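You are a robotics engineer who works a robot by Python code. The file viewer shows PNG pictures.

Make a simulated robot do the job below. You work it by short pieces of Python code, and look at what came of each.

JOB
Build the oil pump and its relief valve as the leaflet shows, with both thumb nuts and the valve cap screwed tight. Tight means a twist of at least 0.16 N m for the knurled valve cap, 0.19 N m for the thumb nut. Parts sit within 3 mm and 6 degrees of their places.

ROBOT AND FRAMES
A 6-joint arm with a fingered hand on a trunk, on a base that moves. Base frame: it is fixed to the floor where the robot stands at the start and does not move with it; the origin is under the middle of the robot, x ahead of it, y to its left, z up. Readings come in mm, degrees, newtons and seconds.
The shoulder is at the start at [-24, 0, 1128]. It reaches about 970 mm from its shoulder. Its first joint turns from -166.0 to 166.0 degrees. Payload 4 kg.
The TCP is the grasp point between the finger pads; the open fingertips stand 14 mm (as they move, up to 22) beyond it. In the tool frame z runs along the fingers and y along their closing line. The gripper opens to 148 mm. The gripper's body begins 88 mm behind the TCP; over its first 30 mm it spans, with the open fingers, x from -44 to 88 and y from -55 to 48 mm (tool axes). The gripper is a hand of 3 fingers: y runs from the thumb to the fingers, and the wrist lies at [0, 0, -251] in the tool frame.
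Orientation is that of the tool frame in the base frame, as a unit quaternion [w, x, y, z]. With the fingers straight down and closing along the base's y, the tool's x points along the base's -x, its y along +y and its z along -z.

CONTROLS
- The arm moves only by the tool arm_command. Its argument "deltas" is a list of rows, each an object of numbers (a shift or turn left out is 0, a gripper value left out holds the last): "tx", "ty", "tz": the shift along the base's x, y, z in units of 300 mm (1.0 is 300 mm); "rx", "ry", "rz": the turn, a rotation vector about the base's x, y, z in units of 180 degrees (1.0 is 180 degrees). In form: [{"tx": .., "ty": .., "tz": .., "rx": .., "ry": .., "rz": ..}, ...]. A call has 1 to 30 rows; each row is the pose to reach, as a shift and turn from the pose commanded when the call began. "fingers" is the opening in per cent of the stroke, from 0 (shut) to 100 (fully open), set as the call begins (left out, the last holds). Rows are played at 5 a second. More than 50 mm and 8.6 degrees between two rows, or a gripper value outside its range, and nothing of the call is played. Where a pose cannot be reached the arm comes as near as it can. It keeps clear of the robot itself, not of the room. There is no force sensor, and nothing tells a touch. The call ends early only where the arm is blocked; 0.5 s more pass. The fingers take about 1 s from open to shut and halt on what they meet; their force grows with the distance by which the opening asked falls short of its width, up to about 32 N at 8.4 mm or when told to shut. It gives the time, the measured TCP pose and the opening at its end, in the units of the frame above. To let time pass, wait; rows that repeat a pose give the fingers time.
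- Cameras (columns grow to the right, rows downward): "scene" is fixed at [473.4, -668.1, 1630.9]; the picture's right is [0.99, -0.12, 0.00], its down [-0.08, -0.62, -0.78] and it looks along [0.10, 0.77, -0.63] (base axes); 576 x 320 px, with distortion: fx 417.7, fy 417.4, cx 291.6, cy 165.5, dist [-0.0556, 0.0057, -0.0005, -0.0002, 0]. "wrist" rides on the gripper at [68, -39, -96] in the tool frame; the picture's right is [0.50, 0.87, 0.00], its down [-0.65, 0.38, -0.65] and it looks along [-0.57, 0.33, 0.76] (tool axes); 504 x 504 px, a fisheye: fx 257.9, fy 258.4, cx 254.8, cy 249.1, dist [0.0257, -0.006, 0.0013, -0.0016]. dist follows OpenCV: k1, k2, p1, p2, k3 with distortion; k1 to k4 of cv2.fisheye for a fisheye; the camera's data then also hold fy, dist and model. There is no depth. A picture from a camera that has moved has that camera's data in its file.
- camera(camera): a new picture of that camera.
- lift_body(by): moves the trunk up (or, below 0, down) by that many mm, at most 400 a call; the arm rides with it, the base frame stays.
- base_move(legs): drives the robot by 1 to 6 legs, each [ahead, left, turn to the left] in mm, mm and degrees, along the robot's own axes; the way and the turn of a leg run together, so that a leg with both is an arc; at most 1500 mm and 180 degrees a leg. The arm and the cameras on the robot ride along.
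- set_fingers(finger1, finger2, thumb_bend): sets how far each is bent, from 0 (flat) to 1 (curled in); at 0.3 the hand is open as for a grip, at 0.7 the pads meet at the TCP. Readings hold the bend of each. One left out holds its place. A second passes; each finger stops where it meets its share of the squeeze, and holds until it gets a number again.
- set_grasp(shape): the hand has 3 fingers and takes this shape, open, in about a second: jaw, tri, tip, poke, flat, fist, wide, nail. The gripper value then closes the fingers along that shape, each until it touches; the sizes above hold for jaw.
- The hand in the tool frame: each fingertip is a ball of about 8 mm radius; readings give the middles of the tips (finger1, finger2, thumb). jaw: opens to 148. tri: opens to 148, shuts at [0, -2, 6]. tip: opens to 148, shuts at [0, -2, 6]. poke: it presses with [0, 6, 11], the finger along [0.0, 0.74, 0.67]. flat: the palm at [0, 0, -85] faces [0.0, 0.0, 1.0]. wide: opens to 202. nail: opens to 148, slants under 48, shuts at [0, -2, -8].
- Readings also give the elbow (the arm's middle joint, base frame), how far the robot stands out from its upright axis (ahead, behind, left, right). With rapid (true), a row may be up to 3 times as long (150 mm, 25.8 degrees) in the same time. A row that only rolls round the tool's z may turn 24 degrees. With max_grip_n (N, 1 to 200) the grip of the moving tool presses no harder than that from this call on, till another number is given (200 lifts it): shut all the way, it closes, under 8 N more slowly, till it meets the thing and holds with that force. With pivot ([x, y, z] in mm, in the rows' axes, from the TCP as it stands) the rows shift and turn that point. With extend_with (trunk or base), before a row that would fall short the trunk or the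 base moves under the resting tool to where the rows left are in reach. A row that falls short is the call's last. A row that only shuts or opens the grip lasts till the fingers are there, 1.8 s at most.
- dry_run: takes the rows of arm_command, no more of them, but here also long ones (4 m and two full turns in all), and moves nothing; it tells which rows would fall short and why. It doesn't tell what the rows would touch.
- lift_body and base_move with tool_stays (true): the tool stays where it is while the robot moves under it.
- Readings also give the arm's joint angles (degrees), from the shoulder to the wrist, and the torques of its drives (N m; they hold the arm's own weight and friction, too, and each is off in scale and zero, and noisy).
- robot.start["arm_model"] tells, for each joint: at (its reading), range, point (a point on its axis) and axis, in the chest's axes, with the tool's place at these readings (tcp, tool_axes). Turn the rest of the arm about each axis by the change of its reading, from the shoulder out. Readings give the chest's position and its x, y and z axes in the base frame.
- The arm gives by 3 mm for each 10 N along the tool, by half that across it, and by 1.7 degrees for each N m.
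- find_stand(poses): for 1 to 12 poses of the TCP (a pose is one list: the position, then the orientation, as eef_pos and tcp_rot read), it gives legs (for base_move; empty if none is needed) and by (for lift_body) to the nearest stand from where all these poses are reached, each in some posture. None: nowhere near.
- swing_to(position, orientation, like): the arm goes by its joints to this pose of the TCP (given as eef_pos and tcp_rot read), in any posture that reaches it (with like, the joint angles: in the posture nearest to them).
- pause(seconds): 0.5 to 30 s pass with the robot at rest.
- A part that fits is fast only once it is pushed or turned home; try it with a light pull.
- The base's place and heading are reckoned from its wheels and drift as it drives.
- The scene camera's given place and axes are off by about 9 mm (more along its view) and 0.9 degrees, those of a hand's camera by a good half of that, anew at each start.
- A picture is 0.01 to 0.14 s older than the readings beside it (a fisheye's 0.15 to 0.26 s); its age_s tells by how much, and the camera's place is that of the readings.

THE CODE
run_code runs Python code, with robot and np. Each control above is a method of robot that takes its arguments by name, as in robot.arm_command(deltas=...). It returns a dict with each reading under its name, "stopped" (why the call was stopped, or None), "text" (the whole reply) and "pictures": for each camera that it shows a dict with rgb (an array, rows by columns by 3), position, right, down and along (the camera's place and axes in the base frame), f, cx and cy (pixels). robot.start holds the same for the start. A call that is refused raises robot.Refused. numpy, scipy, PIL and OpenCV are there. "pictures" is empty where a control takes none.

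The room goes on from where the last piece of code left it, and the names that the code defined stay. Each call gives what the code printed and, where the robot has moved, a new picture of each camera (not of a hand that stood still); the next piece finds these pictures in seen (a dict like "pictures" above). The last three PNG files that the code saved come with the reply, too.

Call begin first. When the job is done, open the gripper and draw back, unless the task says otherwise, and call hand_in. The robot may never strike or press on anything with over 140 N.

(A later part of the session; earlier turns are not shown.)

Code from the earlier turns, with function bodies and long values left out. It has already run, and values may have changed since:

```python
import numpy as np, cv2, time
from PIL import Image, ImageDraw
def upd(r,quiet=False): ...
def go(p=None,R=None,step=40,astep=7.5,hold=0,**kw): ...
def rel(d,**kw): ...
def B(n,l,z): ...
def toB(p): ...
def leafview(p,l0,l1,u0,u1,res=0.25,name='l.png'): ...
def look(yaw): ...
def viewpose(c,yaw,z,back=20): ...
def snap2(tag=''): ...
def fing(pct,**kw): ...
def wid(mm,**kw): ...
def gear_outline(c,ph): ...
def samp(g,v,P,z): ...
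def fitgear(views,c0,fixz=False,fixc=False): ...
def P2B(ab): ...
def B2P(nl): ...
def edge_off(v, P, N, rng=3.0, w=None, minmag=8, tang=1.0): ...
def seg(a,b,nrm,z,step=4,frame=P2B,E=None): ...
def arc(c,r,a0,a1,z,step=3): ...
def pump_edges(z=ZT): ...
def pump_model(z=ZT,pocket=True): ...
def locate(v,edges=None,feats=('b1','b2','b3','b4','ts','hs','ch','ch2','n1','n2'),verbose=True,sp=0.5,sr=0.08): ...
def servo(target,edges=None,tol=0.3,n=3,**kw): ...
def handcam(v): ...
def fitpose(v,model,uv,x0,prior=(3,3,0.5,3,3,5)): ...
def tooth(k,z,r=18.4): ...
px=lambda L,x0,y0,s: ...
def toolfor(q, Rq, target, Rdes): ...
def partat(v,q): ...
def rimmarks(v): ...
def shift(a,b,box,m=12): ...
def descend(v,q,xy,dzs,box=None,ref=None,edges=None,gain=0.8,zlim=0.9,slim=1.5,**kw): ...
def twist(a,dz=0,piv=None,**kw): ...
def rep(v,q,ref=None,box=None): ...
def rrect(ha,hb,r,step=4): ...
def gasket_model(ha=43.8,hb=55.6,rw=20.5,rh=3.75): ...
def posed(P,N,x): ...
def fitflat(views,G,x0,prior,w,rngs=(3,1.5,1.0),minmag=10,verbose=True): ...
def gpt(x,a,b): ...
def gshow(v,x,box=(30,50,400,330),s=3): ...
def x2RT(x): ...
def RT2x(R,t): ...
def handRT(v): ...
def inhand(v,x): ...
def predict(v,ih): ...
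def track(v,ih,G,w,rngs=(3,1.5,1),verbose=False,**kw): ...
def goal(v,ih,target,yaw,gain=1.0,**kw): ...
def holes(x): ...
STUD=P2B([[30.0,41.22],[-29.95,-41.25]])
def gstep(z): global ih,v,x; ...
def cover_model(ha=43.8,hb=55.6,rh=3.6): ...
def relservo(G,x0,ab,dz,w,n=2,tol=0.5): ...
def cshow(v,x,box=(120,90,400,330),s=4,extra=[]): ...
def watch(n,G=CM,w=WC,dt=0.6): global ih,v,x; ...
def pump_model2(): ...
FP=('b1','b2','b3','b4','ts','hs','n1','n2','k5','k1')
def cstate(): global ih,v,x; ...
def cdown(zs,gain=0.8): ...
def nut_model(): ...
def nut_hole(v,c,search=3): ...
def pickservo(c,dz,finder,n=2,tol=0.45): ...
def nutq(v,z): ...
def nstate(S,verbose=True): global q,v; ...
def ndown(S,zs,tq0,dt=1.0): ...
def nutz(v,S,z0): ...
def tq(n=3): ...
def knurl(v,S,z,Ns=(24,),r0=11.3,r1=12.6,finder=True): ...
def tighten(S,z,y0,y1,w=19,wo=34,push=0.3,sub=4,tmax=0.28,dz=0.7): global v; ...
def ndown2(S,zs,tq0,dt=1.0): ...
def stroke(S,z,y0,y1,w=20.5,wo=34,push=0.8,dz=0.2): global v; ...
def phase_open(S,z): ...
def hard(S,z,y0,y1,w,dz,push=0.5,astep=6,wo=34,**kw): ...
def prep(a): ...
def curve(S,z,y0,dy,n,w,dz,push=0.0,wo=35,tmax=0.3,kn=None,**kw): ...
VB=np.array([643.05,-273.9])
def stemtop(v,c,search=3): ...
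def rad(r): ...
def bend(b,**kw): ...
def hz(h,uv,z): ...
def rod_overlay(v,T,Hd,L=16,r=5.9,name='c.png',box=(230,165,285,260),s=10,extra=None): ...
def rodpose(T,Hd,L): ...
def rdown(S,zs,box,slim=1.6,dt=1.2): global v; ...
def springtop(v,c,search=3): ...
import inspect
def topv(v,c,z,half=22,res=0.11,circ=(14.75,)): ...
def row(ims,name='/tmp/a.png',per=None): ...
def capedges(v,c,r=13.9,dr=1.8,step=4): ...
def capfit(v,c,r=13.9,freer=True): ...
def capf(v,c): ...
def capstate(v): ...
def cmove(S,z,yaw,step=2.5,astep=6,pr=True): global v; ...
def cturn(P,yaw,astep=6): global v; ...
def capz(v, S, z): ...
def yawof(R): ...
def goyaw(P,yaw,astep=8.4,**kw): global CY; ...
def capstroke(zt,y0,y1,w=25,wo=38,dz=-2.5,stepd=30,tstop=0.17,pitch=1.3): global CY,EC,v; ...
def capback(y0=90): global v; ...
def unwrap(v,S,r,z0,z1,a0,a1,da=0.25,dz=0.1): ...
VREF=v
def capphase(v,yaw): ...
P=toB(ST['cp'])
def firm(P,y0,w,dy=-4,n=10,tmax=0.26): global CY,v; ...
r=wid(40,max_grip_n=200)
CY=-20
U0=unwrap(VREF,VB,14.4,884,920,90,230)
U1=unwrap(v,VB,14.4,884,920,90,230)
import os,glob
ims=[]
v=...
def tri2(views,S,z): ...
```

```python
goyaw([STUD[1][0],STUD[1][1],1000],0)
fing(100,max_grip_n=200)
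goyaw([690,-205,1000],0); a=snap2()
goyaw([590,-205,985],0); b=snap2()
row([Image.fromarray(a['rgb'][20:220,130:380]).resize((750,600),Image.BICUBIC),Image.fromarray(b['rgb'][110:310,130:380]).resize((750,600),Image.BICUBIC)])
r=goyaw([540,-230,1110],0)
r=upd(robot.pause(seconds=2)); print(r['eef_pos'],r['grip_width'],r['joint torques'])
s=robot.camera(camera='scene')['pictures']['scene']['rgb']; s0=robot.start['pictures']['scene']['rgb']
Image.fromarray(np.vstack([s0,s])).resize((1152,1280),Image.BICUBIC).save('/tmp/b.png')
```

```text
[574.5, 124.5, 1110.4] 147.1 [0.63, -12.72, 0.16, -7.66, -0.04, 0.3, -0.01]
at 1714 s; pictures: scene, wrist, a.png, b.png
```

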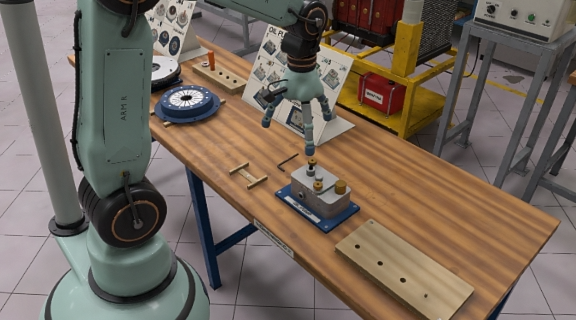

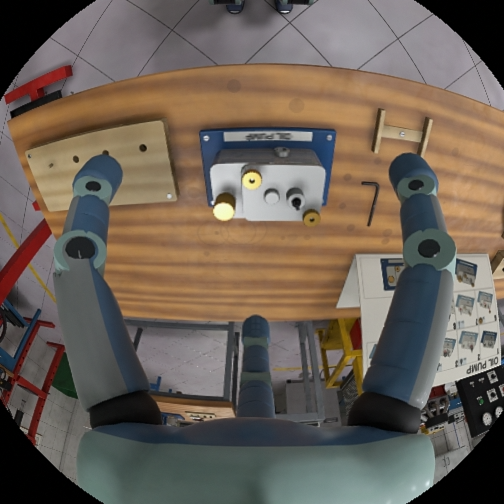

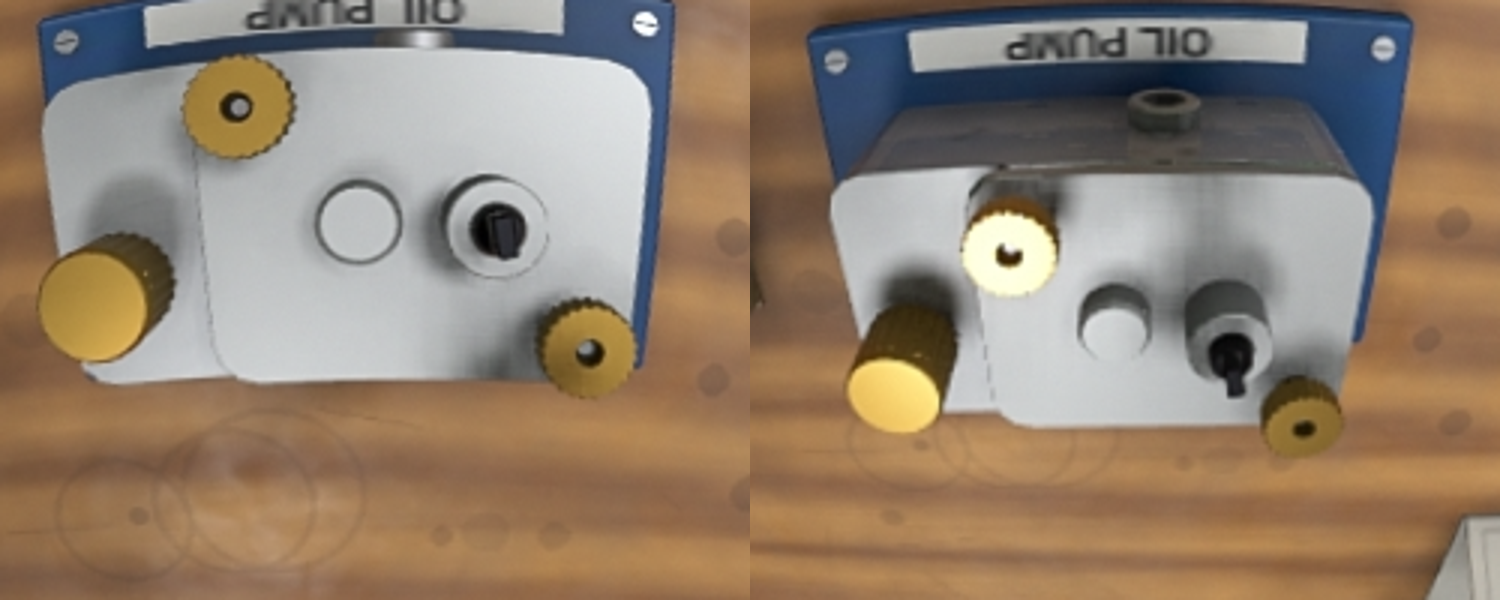

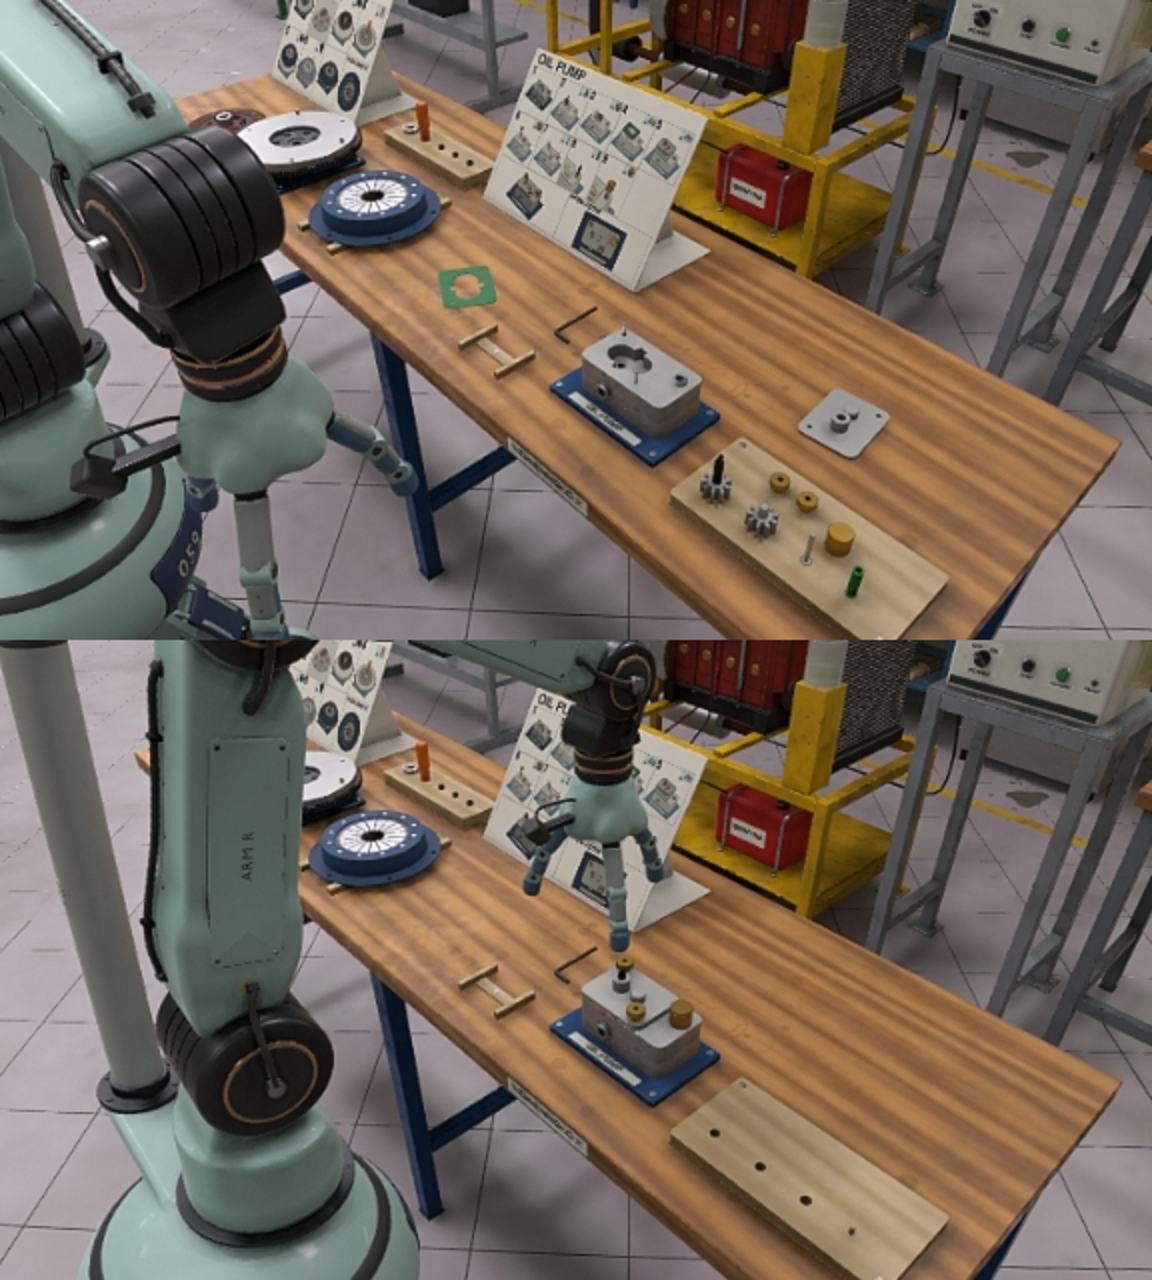

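Request:
hand_in()

```text
Handed in.
```

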